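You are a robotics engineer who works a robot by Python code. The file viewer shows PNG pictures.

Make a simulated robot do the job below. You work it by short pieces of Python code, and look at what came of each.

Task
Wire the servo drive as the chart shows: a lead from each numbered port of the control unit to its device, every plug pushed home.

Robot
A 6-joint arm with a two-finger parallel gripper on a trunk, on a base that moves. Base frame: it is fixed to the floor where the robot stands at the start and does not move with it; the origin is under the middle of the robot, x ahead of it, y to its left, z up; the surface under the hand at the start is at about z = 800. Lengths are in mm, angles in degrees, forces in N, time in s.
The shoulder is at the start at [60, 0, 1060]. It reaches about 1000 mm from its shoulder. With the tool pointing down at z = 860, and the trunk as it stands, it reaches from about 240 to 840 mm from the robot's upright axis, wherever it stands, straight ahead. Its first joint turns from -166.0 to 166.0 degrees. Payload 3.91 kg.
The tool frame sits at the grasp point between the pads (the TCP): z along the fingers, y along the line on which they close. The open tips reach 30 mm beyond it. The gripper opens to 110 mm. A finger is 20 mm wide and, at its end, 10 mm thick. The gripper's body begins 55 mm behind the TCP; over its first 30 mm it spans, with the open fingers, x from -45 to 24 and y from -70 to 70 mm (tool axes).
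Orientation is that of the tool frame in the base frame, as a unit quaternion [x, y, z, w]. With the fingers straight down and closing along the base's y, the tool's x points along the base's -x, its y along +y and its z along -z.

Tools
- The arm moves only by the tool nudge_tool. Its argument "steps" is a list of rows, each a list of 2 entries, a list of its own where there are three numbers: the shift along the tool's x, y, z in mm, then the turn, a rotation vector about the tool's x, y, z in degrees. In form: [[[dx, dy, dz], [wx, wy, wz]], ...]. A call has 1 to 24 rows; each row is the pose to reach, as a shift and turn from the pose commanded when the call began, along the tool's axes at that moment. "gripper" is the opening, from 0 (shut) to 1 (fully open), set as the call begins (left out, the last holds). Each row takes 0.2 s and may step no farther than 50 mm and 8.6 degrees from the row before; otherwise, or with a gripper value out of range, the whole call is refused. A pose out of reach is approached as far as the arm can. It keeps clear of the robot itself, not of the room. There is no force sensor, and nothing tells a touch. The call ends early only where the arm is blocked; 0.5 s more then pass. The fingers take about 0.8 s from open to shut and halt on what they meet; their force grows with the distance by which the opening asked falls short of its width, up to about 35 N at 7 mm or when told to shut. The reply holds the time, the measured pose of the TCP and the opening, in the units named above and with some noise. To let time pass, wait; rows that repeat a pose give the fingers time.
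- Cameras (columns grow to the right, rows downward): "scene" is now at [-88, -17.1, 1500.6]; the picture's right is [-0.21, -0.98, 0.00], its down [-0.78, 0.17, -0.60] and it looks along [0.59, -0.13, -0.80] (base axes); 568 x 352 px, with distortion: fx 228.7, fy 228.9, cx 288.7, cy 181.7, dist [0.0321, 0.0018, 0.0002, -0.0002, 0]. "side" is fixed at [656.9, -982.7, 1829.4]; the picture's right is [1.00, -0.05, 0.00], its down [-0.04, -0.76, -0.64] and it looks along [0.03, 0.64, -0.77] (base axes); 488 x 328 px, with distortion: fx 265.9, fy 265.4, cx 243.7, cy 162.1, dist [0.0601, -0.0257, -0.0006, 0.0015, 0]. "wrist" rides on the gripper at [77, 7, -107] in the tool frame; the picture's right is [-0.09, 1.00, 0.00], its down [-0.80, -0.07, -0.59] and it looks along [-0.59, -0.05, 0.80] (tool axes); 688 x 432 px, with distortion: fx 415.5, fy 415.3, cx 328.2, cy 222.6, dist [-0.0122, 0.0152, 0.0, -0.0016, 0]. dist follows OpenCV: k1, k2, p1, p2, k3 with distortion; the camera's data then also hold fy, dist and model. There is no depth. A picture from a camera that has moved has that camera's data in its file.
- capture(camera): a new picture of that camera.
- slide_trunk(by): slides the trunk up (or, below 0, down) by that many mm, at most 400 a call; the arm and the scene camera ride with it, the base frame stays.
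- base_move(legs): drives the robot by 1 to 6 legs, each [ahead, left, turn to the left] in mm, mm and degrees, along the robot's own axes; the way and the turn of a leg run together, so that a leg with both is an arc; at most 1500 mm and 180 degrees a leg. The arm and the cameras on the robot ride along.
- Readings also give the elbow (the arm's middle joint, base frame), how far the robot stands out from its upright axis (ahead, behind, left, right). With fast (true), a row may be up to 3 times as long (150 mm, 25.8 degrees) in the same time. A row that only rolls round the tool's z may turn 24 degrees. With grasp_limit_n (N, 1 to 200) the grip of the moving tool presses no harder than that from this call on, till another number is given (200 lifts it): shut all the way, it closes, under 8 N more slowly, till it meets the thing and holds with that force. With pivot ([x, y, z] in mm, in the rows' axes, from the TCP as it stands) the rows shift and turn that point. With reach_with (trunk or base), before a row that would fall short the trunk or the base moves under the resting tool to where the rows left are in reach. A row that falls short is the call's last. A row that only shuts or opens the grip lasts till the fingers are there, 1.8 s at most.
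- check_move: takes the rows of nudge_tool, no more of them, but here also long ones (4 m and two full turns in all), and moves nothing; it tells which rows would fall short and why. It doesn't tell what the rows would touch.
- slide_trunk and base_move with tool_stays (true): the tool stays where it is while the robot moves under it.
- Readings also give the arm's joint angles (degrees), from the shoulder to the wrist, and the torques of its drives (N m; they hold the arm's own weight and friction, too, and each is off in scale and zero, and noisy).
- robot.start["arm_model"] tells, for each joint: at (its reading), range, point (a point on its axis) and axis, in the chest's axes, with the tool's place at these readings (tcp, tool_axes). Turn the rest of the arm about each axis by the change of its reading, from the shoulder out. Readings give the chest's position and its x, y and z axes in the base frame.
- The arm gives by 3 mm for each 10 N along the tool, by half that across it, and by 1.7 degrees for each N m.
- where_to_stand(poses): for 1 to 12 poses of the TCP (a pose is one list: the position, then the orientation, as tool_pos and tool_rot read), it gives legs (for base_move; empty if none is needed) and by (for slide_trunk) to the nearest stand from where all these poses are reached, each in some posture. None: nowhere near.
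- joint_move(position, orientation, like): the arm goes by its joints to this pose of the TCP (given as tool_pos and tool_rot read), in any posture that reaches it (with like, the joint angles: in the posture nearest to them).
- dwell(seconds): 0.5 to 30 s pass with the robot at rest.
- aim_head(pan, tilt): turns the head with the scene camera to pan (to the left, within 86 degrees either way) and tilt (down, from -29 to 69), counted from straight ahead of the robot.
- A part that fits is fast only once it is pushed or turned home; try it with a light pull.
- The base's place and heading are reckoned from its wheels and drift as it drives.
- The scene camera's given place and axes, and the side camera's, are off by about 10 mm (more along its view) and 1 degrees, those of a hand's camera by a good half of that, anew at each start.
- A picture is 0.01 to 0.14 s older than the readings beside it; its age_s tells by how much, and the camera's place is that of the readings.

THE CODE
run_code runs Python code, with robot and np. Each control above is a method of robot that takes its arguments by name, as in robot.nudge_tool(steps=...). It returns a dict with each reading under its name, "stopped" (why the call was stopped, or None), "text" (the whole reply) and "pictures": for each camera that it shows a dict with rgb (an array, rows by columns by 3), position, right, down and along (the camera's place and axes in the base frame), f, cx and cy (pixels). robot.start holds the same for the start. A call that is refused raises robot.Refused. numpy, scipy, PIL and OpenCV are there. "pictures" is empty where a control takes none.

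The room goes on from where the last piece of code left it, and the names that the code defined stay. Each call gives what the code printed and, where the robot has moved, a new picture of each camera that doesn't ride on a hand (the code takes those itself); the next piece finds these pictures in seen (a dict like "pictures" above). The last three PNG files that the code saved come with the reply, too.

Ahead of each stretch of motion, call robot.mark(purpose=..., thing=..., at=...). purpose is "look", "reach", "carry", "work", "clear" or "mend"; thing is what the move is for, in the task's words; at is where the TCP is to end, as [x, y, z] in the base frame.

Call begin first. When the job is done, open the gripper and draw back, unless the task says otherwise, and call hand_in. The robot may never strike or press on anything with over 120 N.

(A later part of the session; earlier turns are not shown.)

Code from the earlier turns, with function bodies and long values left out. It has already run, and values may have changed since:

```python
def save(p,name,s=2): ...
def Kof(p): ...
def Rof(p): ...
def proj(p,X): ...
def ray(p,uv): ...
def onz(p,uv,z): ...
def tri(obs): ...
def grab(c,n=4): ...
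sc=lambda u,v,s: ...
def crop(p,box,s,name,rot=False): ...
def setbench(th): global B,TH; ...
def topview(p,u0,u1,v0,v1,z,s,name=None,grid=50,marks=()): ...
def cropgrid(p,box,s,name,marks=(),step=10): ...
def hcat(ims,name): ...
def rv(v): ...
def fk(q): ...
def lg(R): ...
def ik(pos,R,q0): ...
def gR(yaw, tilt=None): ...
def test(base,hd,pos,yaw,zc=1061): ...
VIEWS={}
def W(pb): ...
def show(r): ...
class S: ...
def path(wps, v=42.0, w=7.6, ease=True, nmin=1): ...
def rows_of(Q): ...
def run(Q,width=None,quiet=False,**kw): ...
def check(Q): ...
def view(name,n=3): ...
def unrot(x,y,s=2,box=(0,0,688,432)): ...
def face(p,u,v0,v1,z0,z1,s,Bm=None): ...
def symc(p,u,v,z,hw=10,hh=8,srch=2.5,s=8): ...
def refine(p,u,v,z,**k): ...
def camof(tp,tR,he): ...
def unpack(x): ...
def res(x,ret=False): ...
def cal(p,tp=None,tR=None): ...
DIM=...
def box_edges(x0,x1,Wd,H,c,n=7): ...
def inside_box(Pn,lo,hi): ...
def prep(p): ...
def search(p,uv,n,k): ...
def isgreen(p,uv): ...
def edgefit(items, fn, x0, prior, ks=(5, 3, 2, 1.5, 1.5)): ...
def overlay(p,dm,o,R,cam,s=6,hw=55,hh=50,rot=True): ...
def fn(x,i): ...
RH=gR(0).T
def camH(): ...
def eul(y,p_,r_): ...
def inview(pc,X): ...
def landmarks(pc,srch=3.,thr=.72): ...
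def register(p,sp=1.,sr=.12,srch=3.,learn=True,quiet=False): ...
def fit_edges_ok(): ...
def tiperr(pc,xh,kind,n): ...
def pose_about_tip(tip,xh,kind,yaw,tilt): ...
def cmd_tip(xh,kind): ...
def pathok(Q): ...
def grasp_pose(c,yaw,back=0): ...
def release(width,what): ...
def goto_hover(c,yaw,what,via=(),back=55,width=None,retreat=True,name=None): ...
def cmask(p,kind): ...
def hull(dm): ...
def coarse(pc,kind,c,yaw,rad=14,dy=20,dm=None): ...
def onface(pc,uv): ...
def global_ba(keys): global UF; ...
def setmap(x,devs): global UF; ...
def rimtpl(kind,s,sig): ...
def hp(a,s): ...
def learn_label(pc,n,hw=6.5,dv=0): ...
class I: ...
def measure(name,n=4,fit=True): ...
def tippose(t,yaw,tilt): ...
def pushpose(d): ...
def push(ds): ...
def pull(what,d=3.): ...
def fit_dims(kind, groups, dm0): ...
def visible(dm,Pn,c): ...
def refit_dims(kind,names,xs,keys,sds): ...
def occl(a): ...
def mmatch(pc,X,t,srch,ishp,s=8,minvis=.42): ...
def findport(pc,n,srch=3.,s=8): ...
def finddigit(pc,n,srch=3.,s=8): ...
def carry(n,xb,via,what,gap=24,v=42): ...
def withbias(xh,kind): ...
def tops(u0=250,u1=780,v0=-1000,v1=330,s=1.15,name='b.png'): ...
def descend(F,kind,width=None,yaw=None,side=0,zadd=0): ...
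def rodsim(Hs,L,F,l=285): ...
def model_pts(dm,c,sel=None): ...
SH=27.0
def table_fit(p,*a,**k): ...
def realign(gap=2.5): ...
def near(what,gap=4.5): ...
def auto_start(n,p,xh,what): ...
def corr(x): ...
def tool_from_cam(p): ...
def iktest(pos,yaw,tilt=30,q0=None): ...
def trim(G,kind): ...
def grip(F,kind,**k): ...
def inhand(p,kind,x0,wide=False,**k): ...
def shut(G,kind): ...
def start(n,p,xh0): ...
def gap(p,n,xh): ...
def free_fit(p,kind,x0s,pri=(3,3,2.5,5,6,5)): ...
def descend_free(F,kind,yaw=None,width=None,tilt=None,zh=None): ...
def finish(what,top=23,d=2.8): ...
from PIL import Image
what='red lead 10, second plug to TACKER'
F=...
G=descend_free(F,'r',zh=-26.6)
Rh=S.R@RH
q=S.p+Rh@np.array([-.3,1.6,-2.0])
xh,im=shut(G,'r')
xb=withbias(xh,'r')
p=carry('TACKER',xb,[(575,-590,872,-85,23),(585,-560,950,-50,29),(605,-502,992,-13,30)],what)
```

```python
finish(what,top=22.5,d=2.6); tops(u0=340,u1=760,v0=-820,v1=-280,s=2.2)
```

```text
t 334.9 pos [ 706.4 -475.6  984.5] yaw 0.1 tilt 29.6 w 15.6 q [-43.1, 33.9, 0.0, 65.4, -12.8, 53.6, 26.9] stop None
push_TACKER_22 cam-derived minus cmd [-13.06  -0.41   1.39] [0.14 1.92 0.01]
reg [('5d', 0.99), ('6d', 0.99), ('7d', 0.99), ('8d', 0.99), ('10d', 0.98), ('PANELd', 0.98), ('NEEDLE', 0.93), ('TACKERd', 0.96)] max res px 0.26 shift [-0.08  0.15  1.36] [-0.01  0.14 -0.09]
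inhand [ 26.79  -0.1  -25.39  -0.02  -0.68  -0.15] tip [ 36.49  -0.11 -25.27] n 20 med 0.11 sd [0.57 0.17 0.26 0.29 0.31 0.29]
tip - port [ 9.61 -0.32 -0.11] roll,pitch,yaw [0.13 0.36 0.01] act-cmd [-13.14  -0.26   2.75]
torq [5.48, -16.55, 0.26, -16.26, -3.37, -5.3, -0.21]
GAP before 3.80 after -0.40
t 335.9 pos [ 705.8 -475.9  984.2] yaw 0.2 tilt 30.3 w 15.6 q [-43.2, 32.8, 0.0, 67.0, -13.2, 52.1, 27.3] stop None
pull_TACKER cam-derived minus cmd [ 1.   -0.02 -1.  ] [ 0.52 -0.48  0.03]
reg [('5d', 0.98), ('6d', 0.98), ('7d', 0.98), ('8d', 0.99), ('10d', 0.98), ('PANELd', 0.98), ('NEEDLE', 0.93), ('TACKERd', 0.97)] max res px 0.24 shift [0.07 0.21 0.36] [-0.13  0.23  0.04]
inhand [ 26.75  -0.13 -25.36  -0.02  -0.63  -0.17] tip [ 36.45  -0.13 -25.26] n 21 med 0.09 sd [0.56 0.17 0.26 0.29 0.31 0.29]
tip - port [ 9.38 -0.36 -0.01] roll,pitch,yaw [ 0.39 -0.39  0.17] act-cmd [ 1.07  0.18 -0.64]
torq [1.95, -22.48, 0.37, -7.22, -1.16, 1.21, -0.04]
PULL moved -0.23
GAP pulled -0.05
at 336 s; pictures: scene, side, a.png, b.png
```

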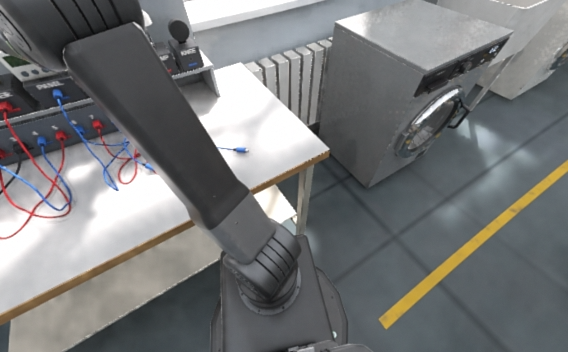

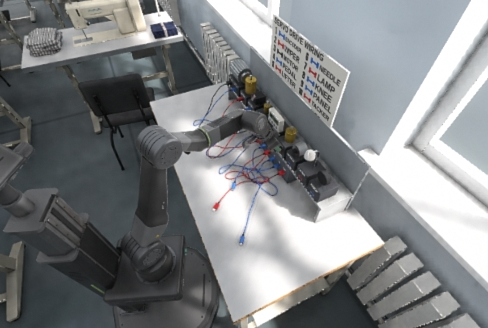

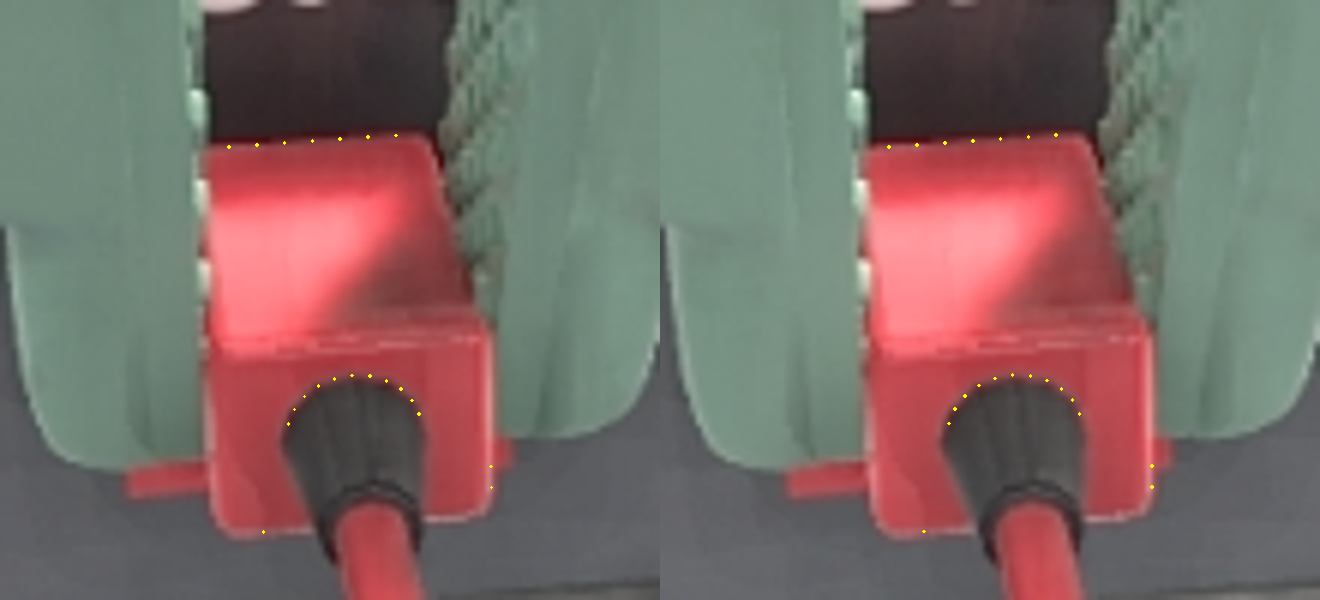

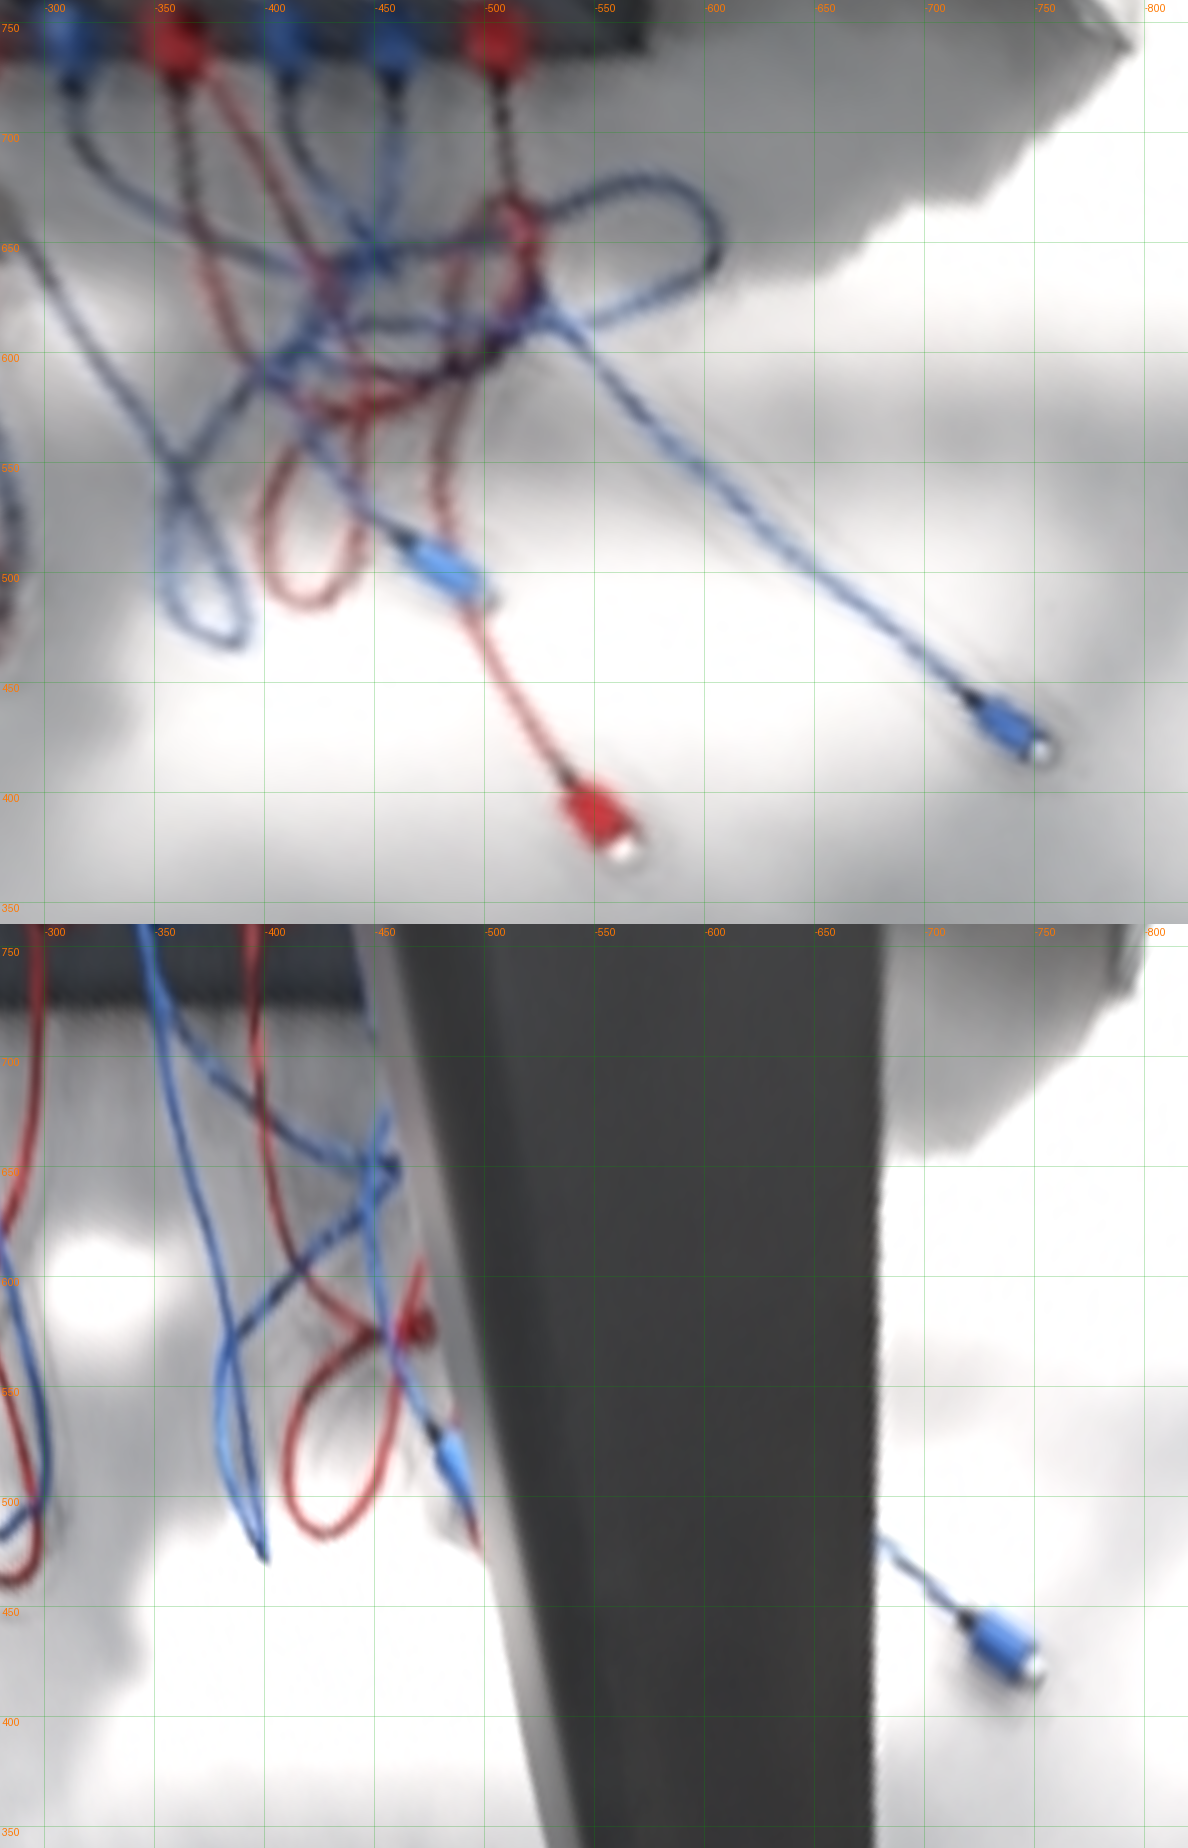

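```python
robot.mark(purpose='work',thing=what,at=W(S.p+[3,0,0]))
push([13,18,14,10]); print('gap',gap(I.p,I.n,I.last))
a=grab('side',8); b=grab('scene',8)
ia=Image.fromarray(a['rgb']).crop((195,120,315,255)).resize((960,1080),Image.LANCZOS); ib=Image.fromarray(b['rgb']).crop((70,85,190,220)).resize((960,1080),Image.LANCZOS)
hcat([ia,ib],'a.png'); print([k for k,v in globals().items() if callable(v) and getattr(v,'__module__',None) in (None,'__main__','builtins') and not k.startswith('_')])
```

```text
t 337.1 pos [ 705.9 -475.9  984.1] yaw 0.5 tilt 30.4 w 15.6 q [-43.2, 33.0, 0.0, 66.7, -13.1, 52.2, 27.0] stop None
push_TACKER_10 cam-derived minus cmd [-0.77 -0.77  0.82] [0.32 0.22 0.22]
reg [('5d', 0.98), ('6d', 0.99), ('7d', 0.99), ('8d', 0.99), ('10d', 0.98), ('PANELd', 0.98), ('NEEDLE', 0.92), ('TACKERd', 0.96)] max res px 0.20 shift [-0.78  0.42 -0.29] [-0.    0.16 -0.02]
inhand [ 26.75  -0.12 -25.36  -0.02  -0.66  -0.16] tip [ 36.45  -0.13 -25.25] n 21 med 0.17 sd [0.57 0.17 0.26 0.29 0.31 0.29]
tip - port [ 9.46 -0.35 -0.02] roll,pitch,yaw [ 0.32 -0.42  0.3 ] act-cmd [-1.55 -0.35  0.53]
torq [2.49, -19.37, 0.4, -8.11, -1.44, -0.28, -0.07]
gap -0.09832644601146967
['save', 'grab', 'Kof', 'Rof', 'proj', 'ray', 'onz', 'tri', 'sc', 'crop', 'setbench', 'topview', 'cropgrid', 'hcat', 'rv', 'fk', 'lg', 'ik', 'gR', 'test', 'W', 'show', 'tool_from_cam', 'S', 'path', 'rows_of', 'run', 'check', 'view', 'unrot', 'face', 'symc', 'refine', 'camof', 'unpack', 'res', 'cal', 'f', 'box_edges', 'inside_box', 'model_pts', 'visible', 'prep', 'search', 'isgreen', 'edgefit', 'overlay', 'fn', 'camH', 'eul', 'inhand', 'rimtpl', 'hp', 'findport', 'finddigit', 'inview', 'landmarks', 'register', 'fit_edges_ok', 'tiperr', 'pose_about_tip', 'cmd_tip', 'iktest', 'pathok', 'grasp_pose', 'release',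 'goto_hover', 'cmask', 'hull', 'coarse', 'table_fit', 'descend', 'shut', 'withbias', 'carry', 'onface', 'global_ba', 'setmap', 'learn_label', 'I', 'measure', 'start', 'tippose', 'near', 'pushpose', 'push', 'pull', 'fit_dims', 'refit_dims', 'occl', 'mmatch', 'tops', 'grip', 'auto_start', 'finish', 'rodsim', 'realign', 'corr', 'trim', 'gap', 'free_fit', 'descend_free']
at 337 s; pictures: scene, side, a.png
```

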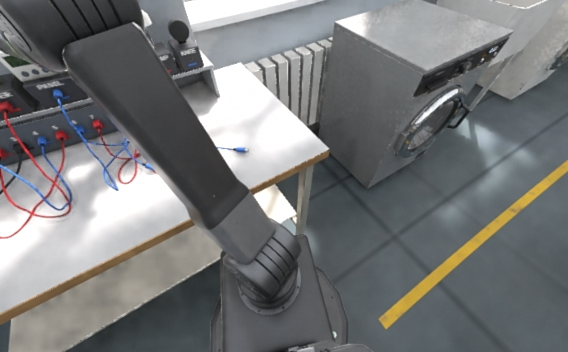

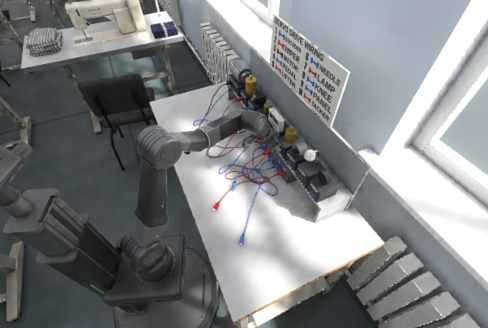

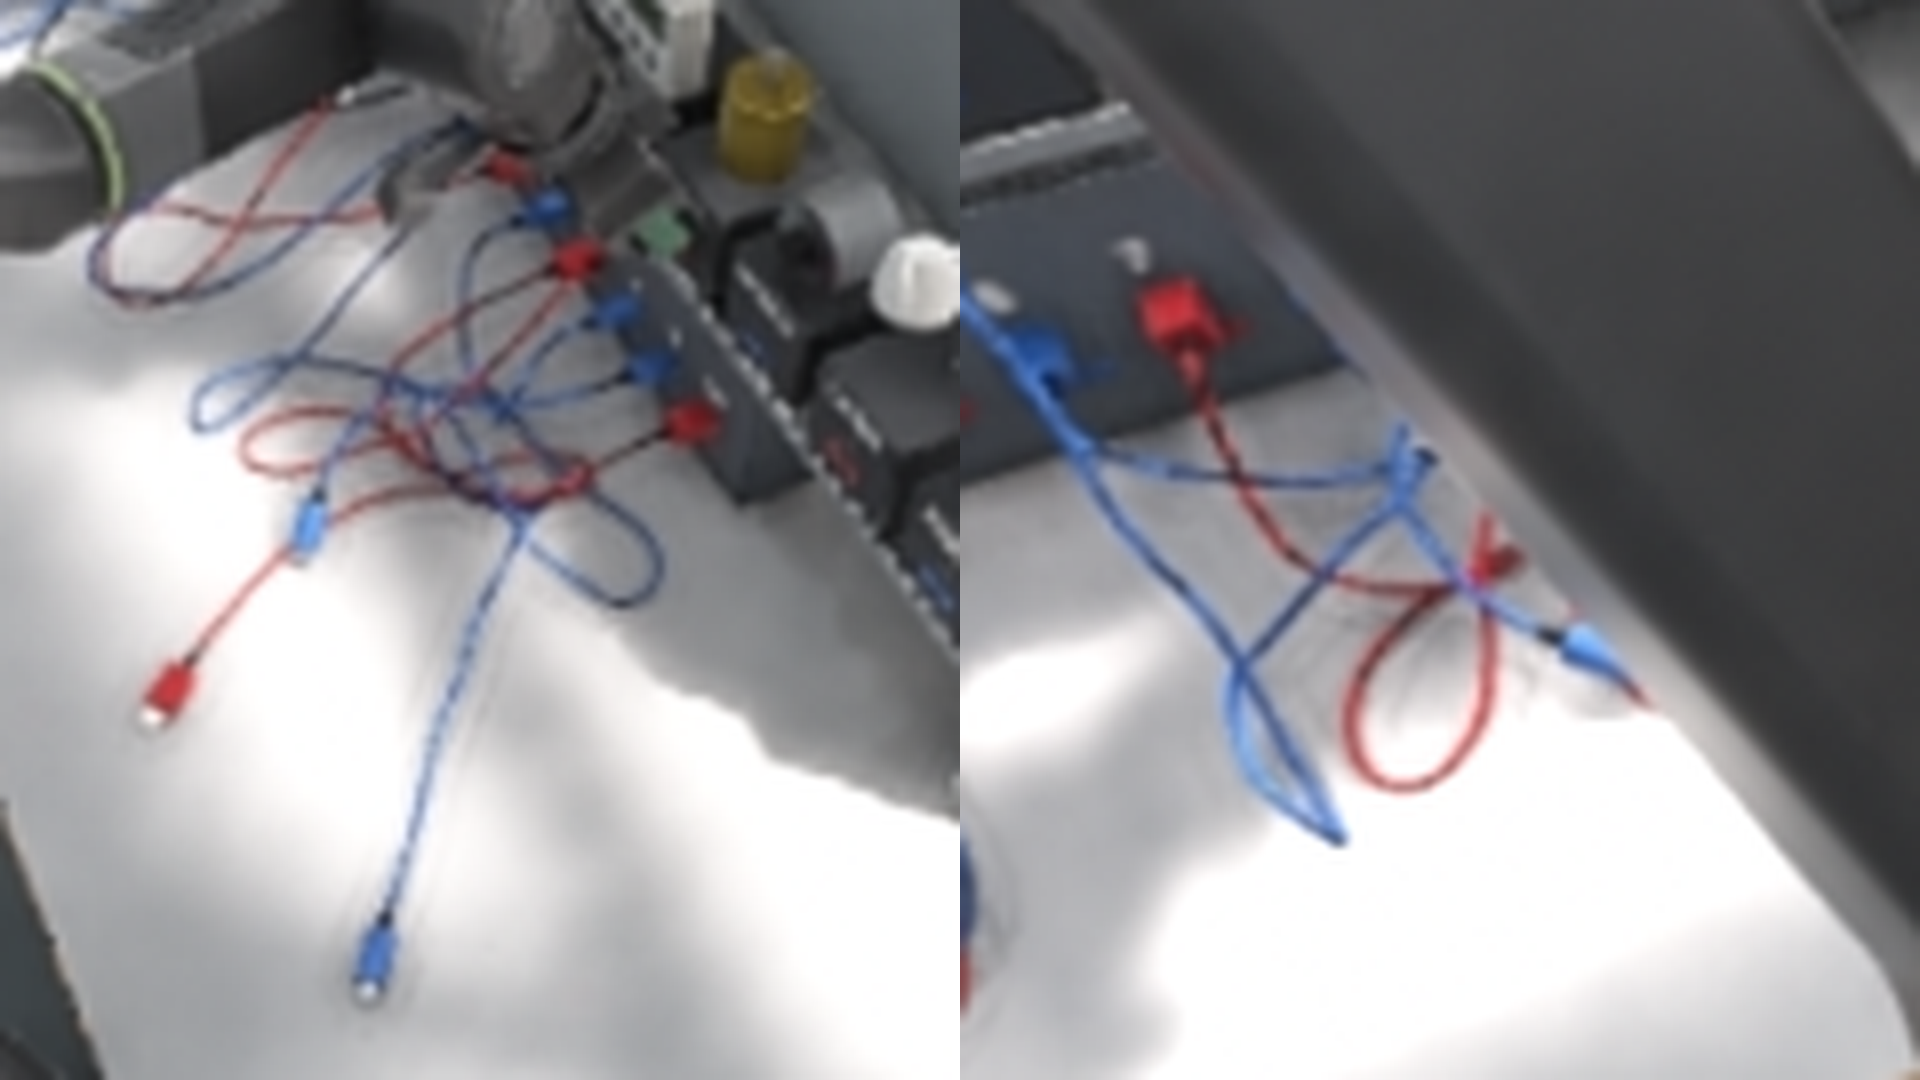

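```python
def T(sa,sb):
    ua=(195+sa[0]/8-.5,120+sa[1]/8-.5); ub=(70+(sb[0]-960)/8-.5,85+sb[1]/8-.5)
    out=tri([cal(a),cal(b)],[ua,ub]); return out
for nm,sa,sb in [('boot',(319,496),(1550,636)),('body',(308,528),(1600,657)),('hook',(385,385),(1403,510)),('mid',(338,440),(1478,595)),('redloop',(243,455),(1400,790)),('blueloop',(200,430),(1340,842)),('p7',(578,260),(1178,315))]:
    try:
        o=T(sa,sb); print(nm,[np.round(np.array(x)@B,1) if np.size(x)==3 else np.round(x,1) for x in (o if isinstance(o,tuple) else [o])])
    except Exception as e: print(nm,e)
```

```text
boot tri() takes 1 positional argument but 2 were given
body tri() takes 1 positional argument but 2 were given
hook tri() takes 1 positional argument but 2 were given
mid tri() takes 1 positional argument but 2 were given
redloop tri() takes 1 positional argument but 2 were given
blueloop tri() takes 1 positional argument but 2 were given
p7 tri() takes 1 positional argument but 2 were given
at 337 s; pictures: none, as the robot has not moved
```

```python
def T(sa,sb):
    ua=np.array((195+sa[0]/8-.5,120+sa[1]/8-.5)); ub=np.array((70+(sb[0]-960)/8-.5,85+sb[1]/8-.5))
    X,r=tri([(a,ua),(b,ub)]); return np.round(X@B,1),r
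for nm,sa,sb in [('boot',(319,496),(1550,636)),('body',(308,528),(1600,657)),('hook',(385,385),(1403,510)),('mid',(338,440),(1478,595)),('redloop',(243,455),(1400,790)),('blueloop',(200,430),(1340,842)),('p7',(578,260),(1178,315))]:
    print(nm,*T(sa,sb))
```

```text
boot [ 508.8 -479.2  826.9] [array([-0. ,  0.4]), array([-0.9, -0.2])]
body [ 496.8 -490.8  819.5] [array([0. , 0.1]), array([-0.2, -0.1])]
hook [ 562.9 -452.7  860.4] [array([0., 2.]), array([-4.2, -1.3])]
mid [ 528.2 -462.6  842.2] [array([-0. ,  1.5]), array([-3. , -0.9])]
redloop [ 484.4 -419.2  808.8] [array([0. , 0.2]), array([-0.5, -0.1])]
blueloop [ 464.8 -400.3  817.8] [array([0. , 0.7]), array([-1.6, -0.3])]
p7 [ 713.4 -407.   858.6] [array([0.1, 1.3]), array([-2.9, -0.9])]
at 337 s; pictures: none, as the robot has not moved
```

```python
def free_pose(x,kind,back=0,tilt=None,yaw=None):
    x=np.array(x,float); dm=DIM[kind]; yaw=x[3] if yaw is None else yaw; tilt=30-x[4] if tilt is None else tilt
    sh=x[:3]+eul(*x[3:6])[:,0]*dm['L']/2; R=gR(yaw,tilt); g=sh-R@RH@np.array([SH,0,-(32.4-dm['H']/2)])
    return (*(g-R[:,2]*back),yaw,tilt)
x0=(497,-488,815,-135,26,0)
h=free_pose(x0,'b',62); g=free_pose(x0,'b'); print(np.round(h,1),np.round(g,1))
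for yy in (-125,-135,-145,-150):
    gg=free_pose((497,-488,815,yy,26,0),'b'); print(yy,np.round(iktest(gg[:3],yy,gg[4],[-40,25,90,0,60,150])[0]))
w=[(*(S.p-S.R[:,2]*45-[8,0,0]),S.yaw,30),(600,-492,1025,-45,22),(530,-485,975,-112,9),h]
Q=path(w); assert pathok(Q)
robot.mark(purpose='clear',thing=what,at=W(S.p-S.R[:,2]*40)); run([(*S.p,S.yaw,S.tilt)],width=24,quiet=True)
what='blue lead 6, second plug to NEEDLE'
robot.mark(purpose='reach',thing=what,at=W(np.array(g[:3])))
run(Q,width=27); p=view('hovB3r',4); crop(p,(0,0,688,432),2,'b.png',True)
```

```text
[ 501.  -484.   904.9 -135.     4. ] [ 498. -487.  843. -135.    4.]
-125 [-49.  29.  91.  -2.  63. 154.]
-135 [-49.  29.  91.  -1.  64. 163.]
-145 [-49.  29.  91.  -1.  64. 172.]
-150 [-48.  29.  91.  -0.  64. 177.]
rows 21 end q [-49.  25.  85.  -1.  73. 163.] margin [113.  87.  65. 142.  25.   9.] minJ5 54 OK
t 342.7 pos [ 498.9 -478.6  903.5] yaw -134.8 tilt 4.1 w 26.7 q [-48.8, 25.0, 0.0, 85.6, -0.8, 73.3, 162.5] stop None
hovB3r cam-derived minus cmd [-0.6 -1.8 -1.7] [0.35 0.41 0.16]
at 343 s; pictures: scene, side, b.png
```

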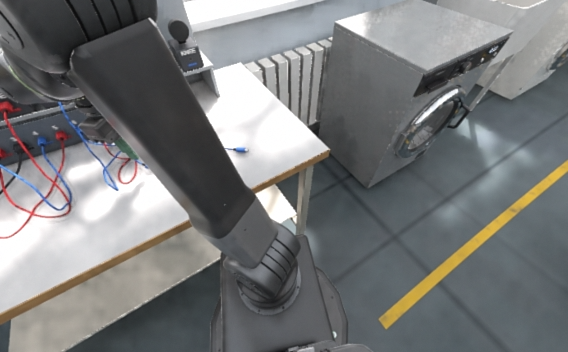

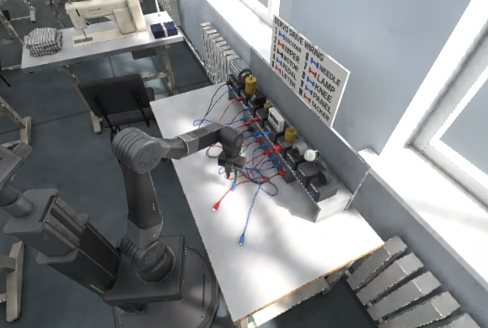

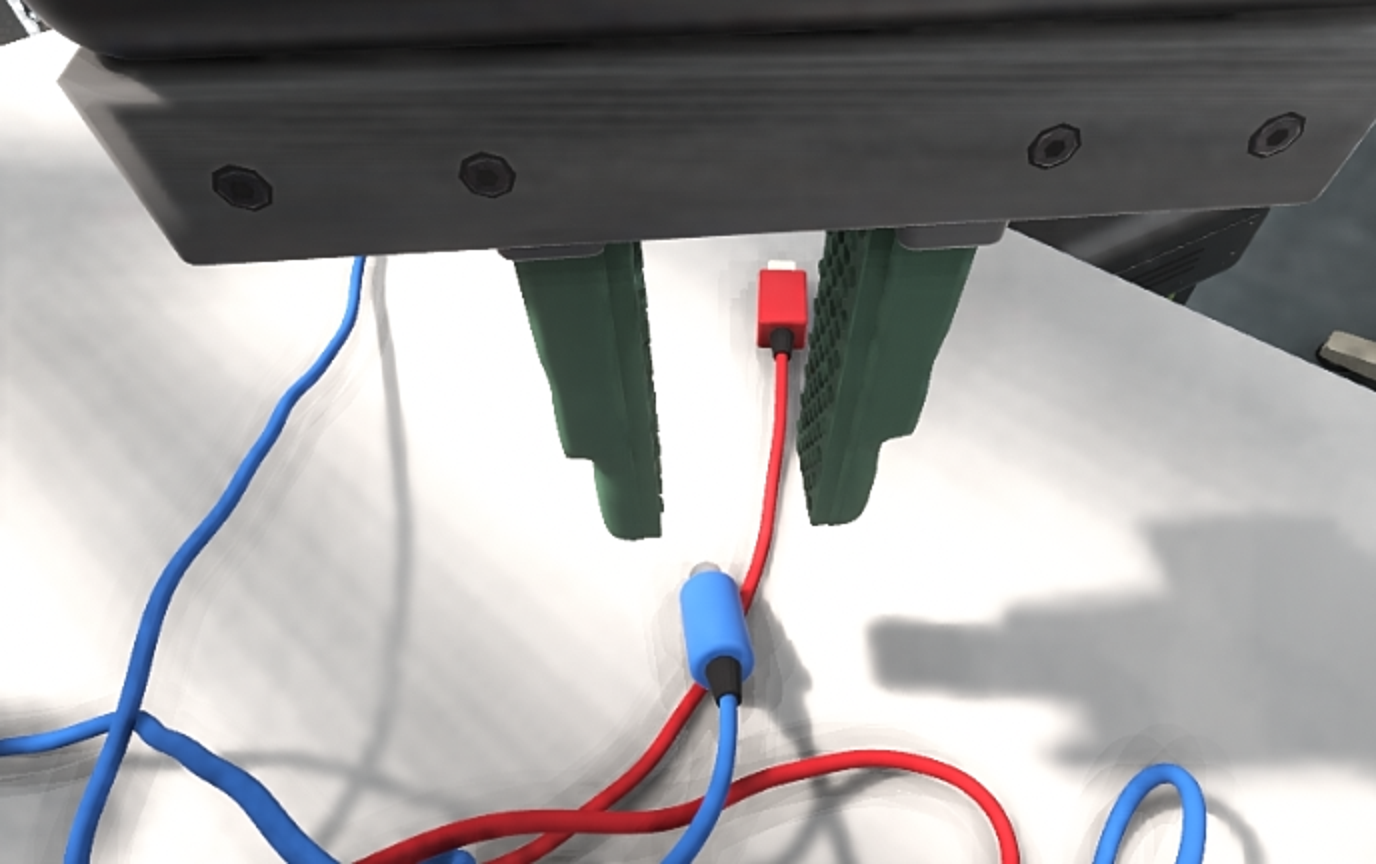

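```python
pc=cal(p); 
uv=unrot(716,625); print(uv,[np.round(onz(pc,[uv],z)@B,1) for z in (808,812,816,820)])
x0s=[]
for z in (810,814,818):
    c=(onz(pc,[uv],z)@B)[0]
    for pt in (12,20,28):
        for yw in (-135,-129): x0s.append((*c,yw,pt,0))
F=free_fit(p,'b',x0s); F['im'].save('a.png')
```

```text
(329.25, 118.75) [array([[ 498.5, -490.9,  808. ]]), array([[ 500. , -489.7,  812. ]]), array([[ 501.5, -488.4,  816. ]]), array([[ 503. , -487.2,  820. ]])]
[ 500.  -489.6  810.1 -132.1   22.7   -0. ] 51 0.27
[ 500.1 -489.4  810.6 -132.1   22.8   -0. ] 51 0.26
[ 500.3 -489.3  810.8 -132.1   22.9    0. ] 51 0.29
[ 500.2 -489.3  810.8 -132.1   22.9   -0. ] 51 0.27
[ 500.6 -489.1  812.9 -132.5   26.8   -0. ] 44 0.32
[ 500.6 -489.1  812.9 -132.5   26.9   -0. ] 45 0.36
[ 500.4 -489.4  813.8 -131.3   16.8   -0. ] 40 0.2
[ 500.9 -488.7  812.6 -132.    23.4   -0. ] 51 0.23
[ 501.  -488.6  812.8 -132.    23.5   -0. ] 51 0.24
[ 501.  -488.6  812.8 -132.    23.5   -0. ] 51 0.25
[ 501.2 -488.6  814.5 -132.5   27.4    0. ] 44 0.25
[ 501.2 -488.6  814.5 -132.4   27.4    0. ] 45 0.26
[ 500.9 -489.1  815.1 -131.3   16.8   -0. ] 41 0.15
[ 500.9 -489.   815.2 -131.1   16.8   -0. ] 42 0.17
[ 501.9 -487.8  815.  -131.9   24.2   -0. ] 50 0.16
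[ 501.9 -487.8  815.1 -131.8   24.2   -0. ] 50 0.17
[ 501.8 -488.1  815.9 -132.6   28.     0. ] 45 0.25
[ 501.8 -488.1  815.9 -132.5   28.     0. ] 44 0.22
best [ 501.87 -487.84  815.02 -131.87   24.2    -0.  ] [0.46 0.41 1.19 0.3  0.47 0.01]
at 343 s; pictures: a.png
```

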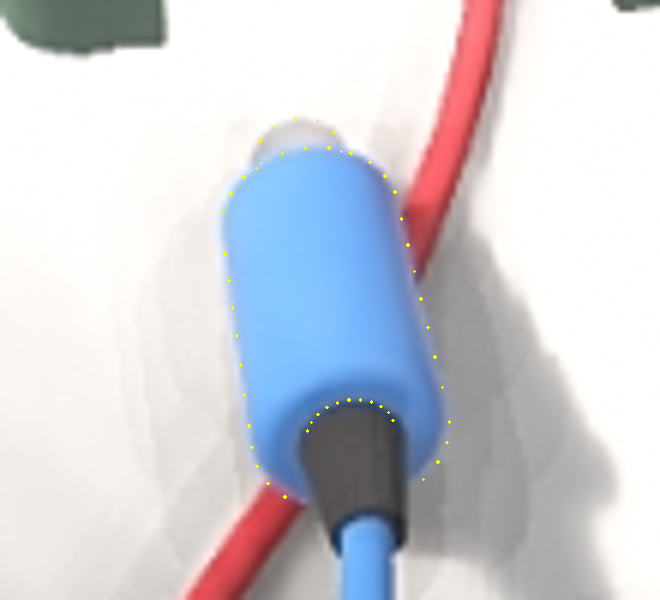

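```python
F['x']=np.array([501.4,-488.3,813.8,-131.9,23.9,0])
G=descend_free(F,'b',zh=-24.2); G['im'].save('a.png'); crop(VIEWS[list(VIEWS)[-1]],(0,0,688,432),2,'b.png',True)
```

```text
low corner 10.45938733597734
rows 5 end q [-49.  31.  89.  -2.  66. 161.] margin [115.  87.  63. 162.  42.  10.] minJ5 66 OK
t 344.0 pos [ 501.1 -478.3  842.4] yaw -131.9 tilt 6.4 w 26.7 q [-49.2, 30.5, 0.0, 89.3, -2.2, 66.3, 160.9] stop None
op158 cam-derived minus cmd [-2.13 -1.27  0.02] [-0.16  0.29 -0.21]
[ 500.9 -488.6  812.5 -132.    23.6    0. ] 46 0.21
[ 500.9 -488.6  812.5 -132.    23.6   -0. ] 46 0.22
[ 500.9 -488.6  812.5 -132.    23.6    0. ] 46 0.22
[ 501.2 -488.3  813.  -132.    23.8    0. ] 46 0.26
[ 500.6 -488.9  812.1 -132.    23.5    0. ] 46 0.25
best [ 500.93 -488.6   812.53 -132.     23.63    0.  ] [0.38 0.35 0.63 0.25 0.3  0.01]
in hand (open) [ 27.94   0.95 -26.45   0.14   0.04   0.05]
at 344 s; pictures: scene, side, a.png, b.png
```

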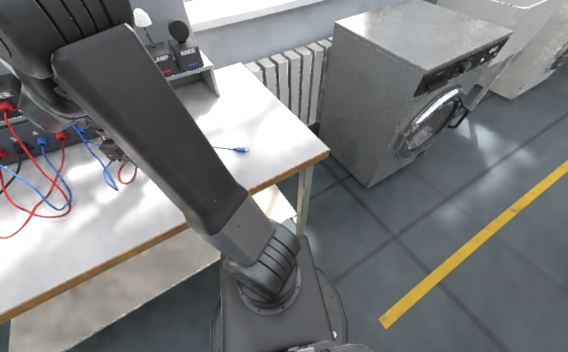

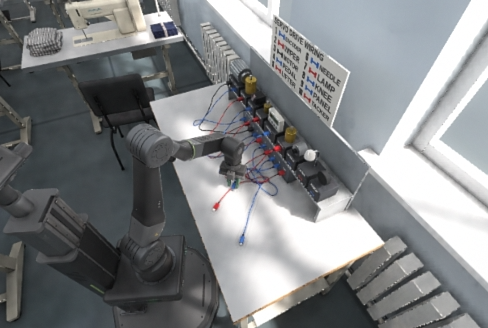

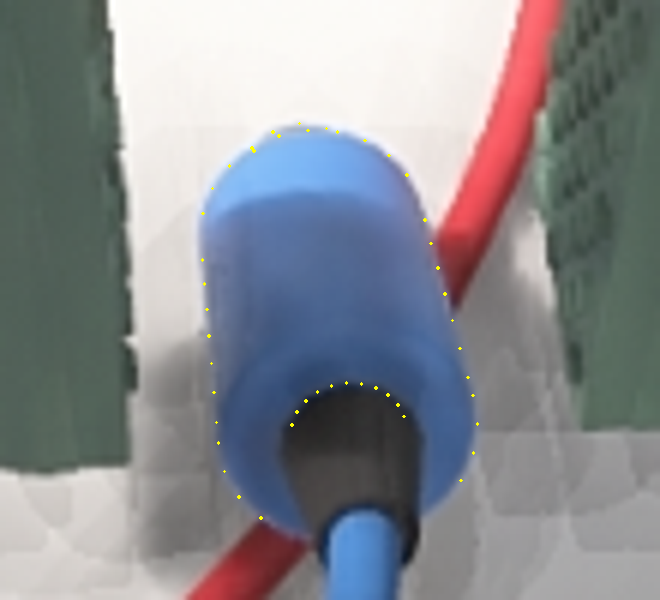

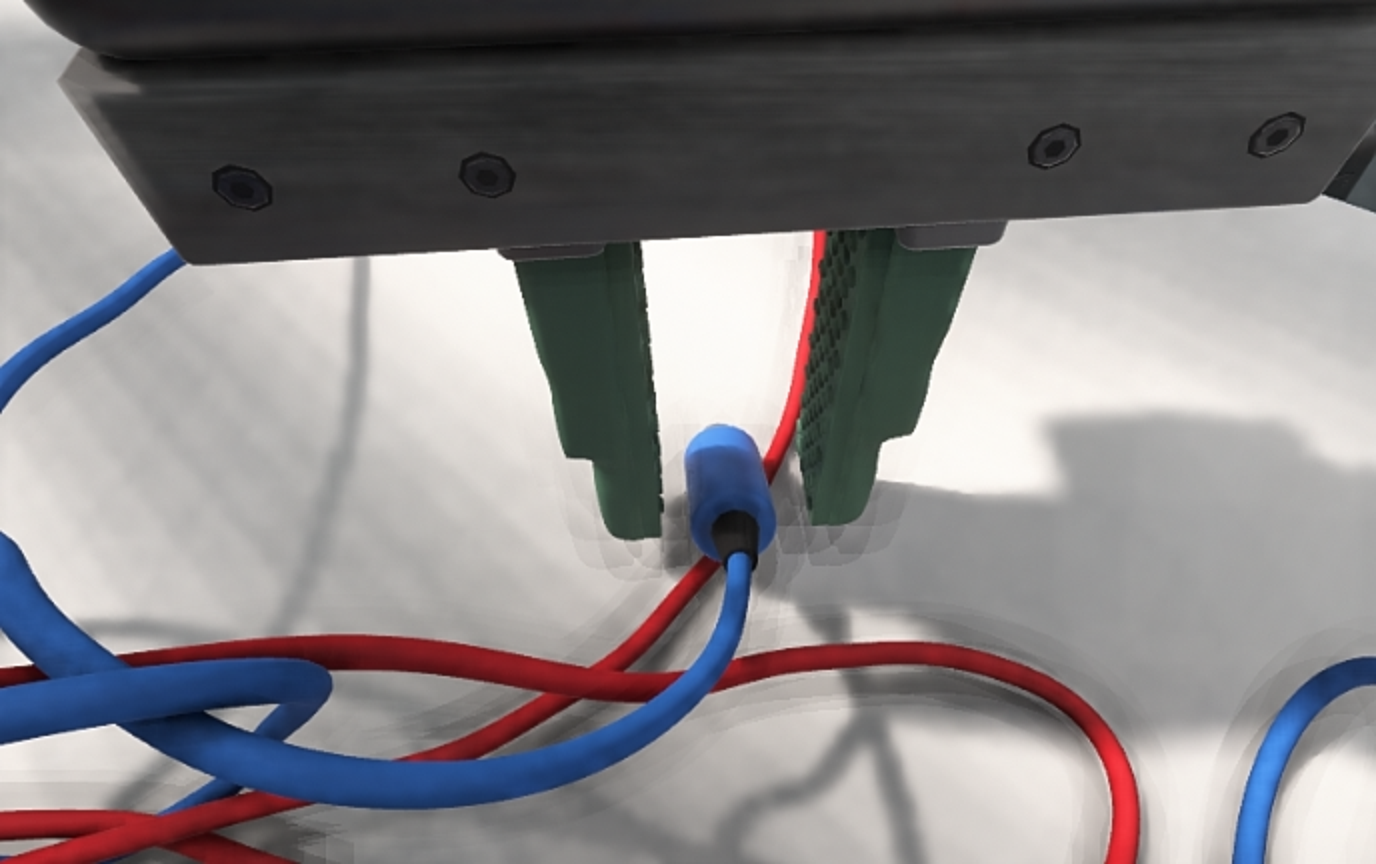

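```python
Rh=S.R@RH; q=S.p+Rh@np.array([.3,.6,-2.3]); run([(*q,S.yaw,S.tilt)])
G['H']=G['H']+np.array([-.3,-.6,2.3,0,0,0]); xh,im=shut(G,'b'); im.save('a.png'); crop(VIEWS[list(VIEWS)[-1]],(0,0,688,432),2,'b.png',True)
```

```text
t 344.6 pos [ 503.5 -479.8  839.1] yaw -131.9 tilt 6.4 w 26.7 q [-49.2, 30.8, 0.0, 89.2, -2.2, 66.0, 161.0] stop None
t 345.4 pos [ 502.6 -477.3  840.9] yaw -131.6 tilt 6.2 w 14.0 q [-49.3, 30.6, 0.0, 89.3, -2.2, 65.8, 160.7] stop None
sh159 cam-derived minus cmd [-1.78 -0.2   0.77] [0.01 0.14 0.08]
inhand [ 28.09   0.09 -23.77  -0.08  -0.47   0.  ] tip [ 37.89   0.08 -23.69] n 22 med 0.22 sd [0.57 0.12 0.25 0.24 0.38 0.3 ]
at 345 s; pictures: scene, side, a.png, b.png
```

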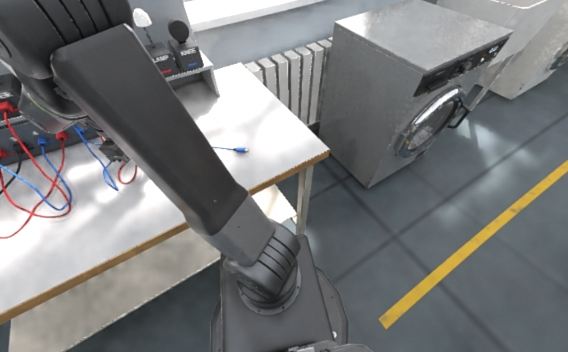

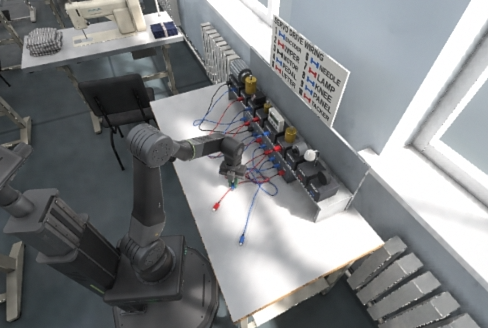

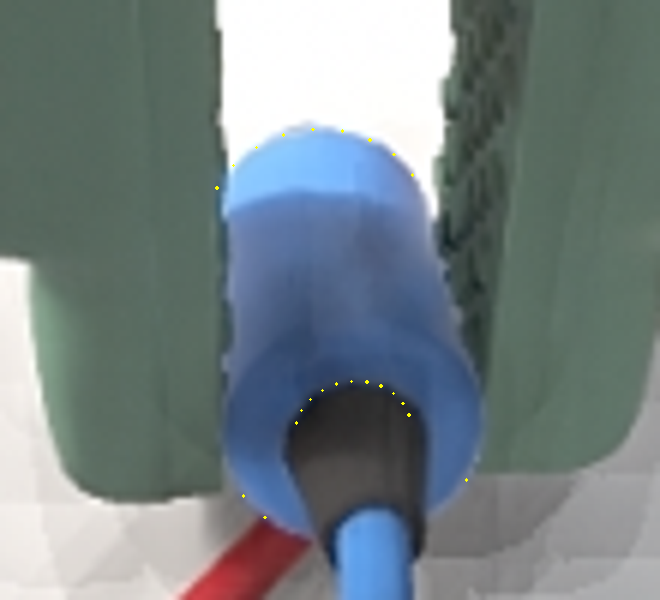

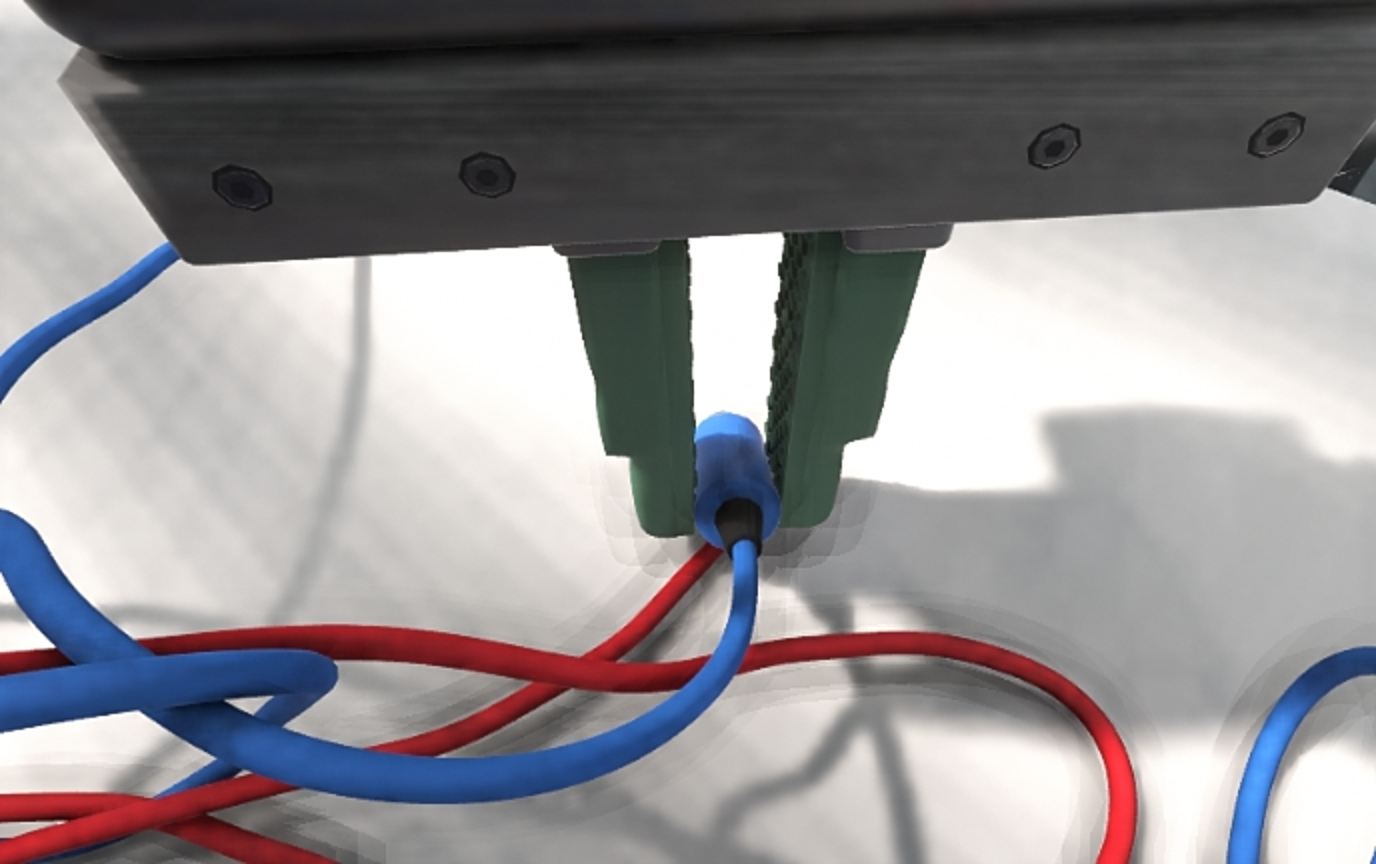

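```python
xb=withbias(xh,'b')
p=carry('NEEDLE',xb,[(503,-495,885,-121,12),(530,-555,958,-70,26),(600,-576,993,-16,30)],what)
auto_start('NEEDLE',p,xh,what)
```

```text
rows 20 end q [-36.  27.  76. -10.  49.  19.] margin [114.  88.  62. 134.  33.  14.] minJ5 48 OK
t 349.9 pos [ 671.6 -560.9  982.1] yaw 0.3 tilt 29.7 w 14.2 q [-35.6, 26.8, 0.0, 75.6, -9.1, 49.0, 18.5] stop None
pre_NEEDLE cam-derived minus cmd [-0.93 -1.72 -0.77] [0.13 0.33 0.06]
reg [('7d', 0.99), ('8d', 0.99), ('9d', 0.97), ('10d', 0.98), ('NEEDLE', 0.94), ('LAMP', 0.94), ('TACKERd', 0.99)] max res px 0.21 shift [-0.08  0.02 -0.08] [-0.03  0.05 -0.02]
inhand [ 28.33   0.02 -24.63  -0.1  -11.08  -0.  ] tip [ 37.94   0.   -22.74] n 24 med 0.24 sd [0.55 0.11 0.25 0.24 0.44 0.3 ]
tip - port [-25.11  -0.71  -0.15] roll,pitch,yaw [  0.1  -10.71   0.03] act-cmd [-1.02 -1.7  -0.85]
t 351.7 pos [ 698.1 -562.5  987.5] yaw 0.3 tilt 19.0 w 13.9 q [-34.1, 33.7, 0.0, 60.9, -4.3, 66.7, 13.8] stop None
near_NEEDLE cam-derived minus cmd [-0.72 -2.48 -1.61] [0.15 0.21 0.05]
reg [('7d', 0.98), ('8d', 0.99), ('9d', 0.97), ('10d', 0.98), ('LAMP', 0.94), ('TACKERd', 0.98)] max res px 0.21 shift [-0.36  0.91  0.31] [-0.04  0.05 -0.01]
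inhand [ 28.91   0.17 -24.29   0.09 -12.58  -0.  ] tip [ 38.47   0.18 -22.16] n 22 med 0.29 sd [0.59 0.13 0.26 0.25 0.48 0.3 ]
tip - port [-3.86 -1.05 -0.87] roll,pitch,yaw [ 0.11 -0.12  0.02] act-cmd [-1.08 -1.57 -1.3 ]
torq [0.14, -22.07, 0.2, -9.59, -1.09, -0.47, -0.07]
tip - port [-3.23 -0.9  -0.39] roll,pitch,yaw [ 0.11 -1.61  0.02] act-cmd [-1.08 -1.57 -1.3 ]
t 352.9 pos [ 709.5 -561.3  989.7] yaw 0.2 tilt 17.5 w 13.9 q [-33.9, 36.2, 0.0, 56.4, -4.0, 70.3, 13.4] stop None
push_NEEDLE_11 cam-derived minus cmd [-3.25 -2.26  0.3 ] [-0.03  0.88 -0.11]
reg [('7d', 0.98), ('8d', 0.98), ('9d', 0.96), ('10d', 0.98), ('LAMP', 0.92), ('TACKERd', 0.98)] max res px 0.21 shift [-0.68  0.8   0.16] [-0.1   0.08  0.03]
inhand [ 29.38   0.07 -23.89   0.15 -14.87  -0.  ] tip [ 38.85   0.09 -21.37] n 23 med 0.16 sd [0.54 0.12 0.24 0.25 0.48 0.3 ]
tip - port [7.78 0.1  0.38] roll,pitch,yaw [-0.13 -0.02 -0.09] act-cmd [-3.93 -1.46  0.45]
torq [-0.12, -21.34, 0.34, -11.54, -1.34, -2.26, -0.07]
at 353 s; pictures: scene, side, b.png, a.png
```

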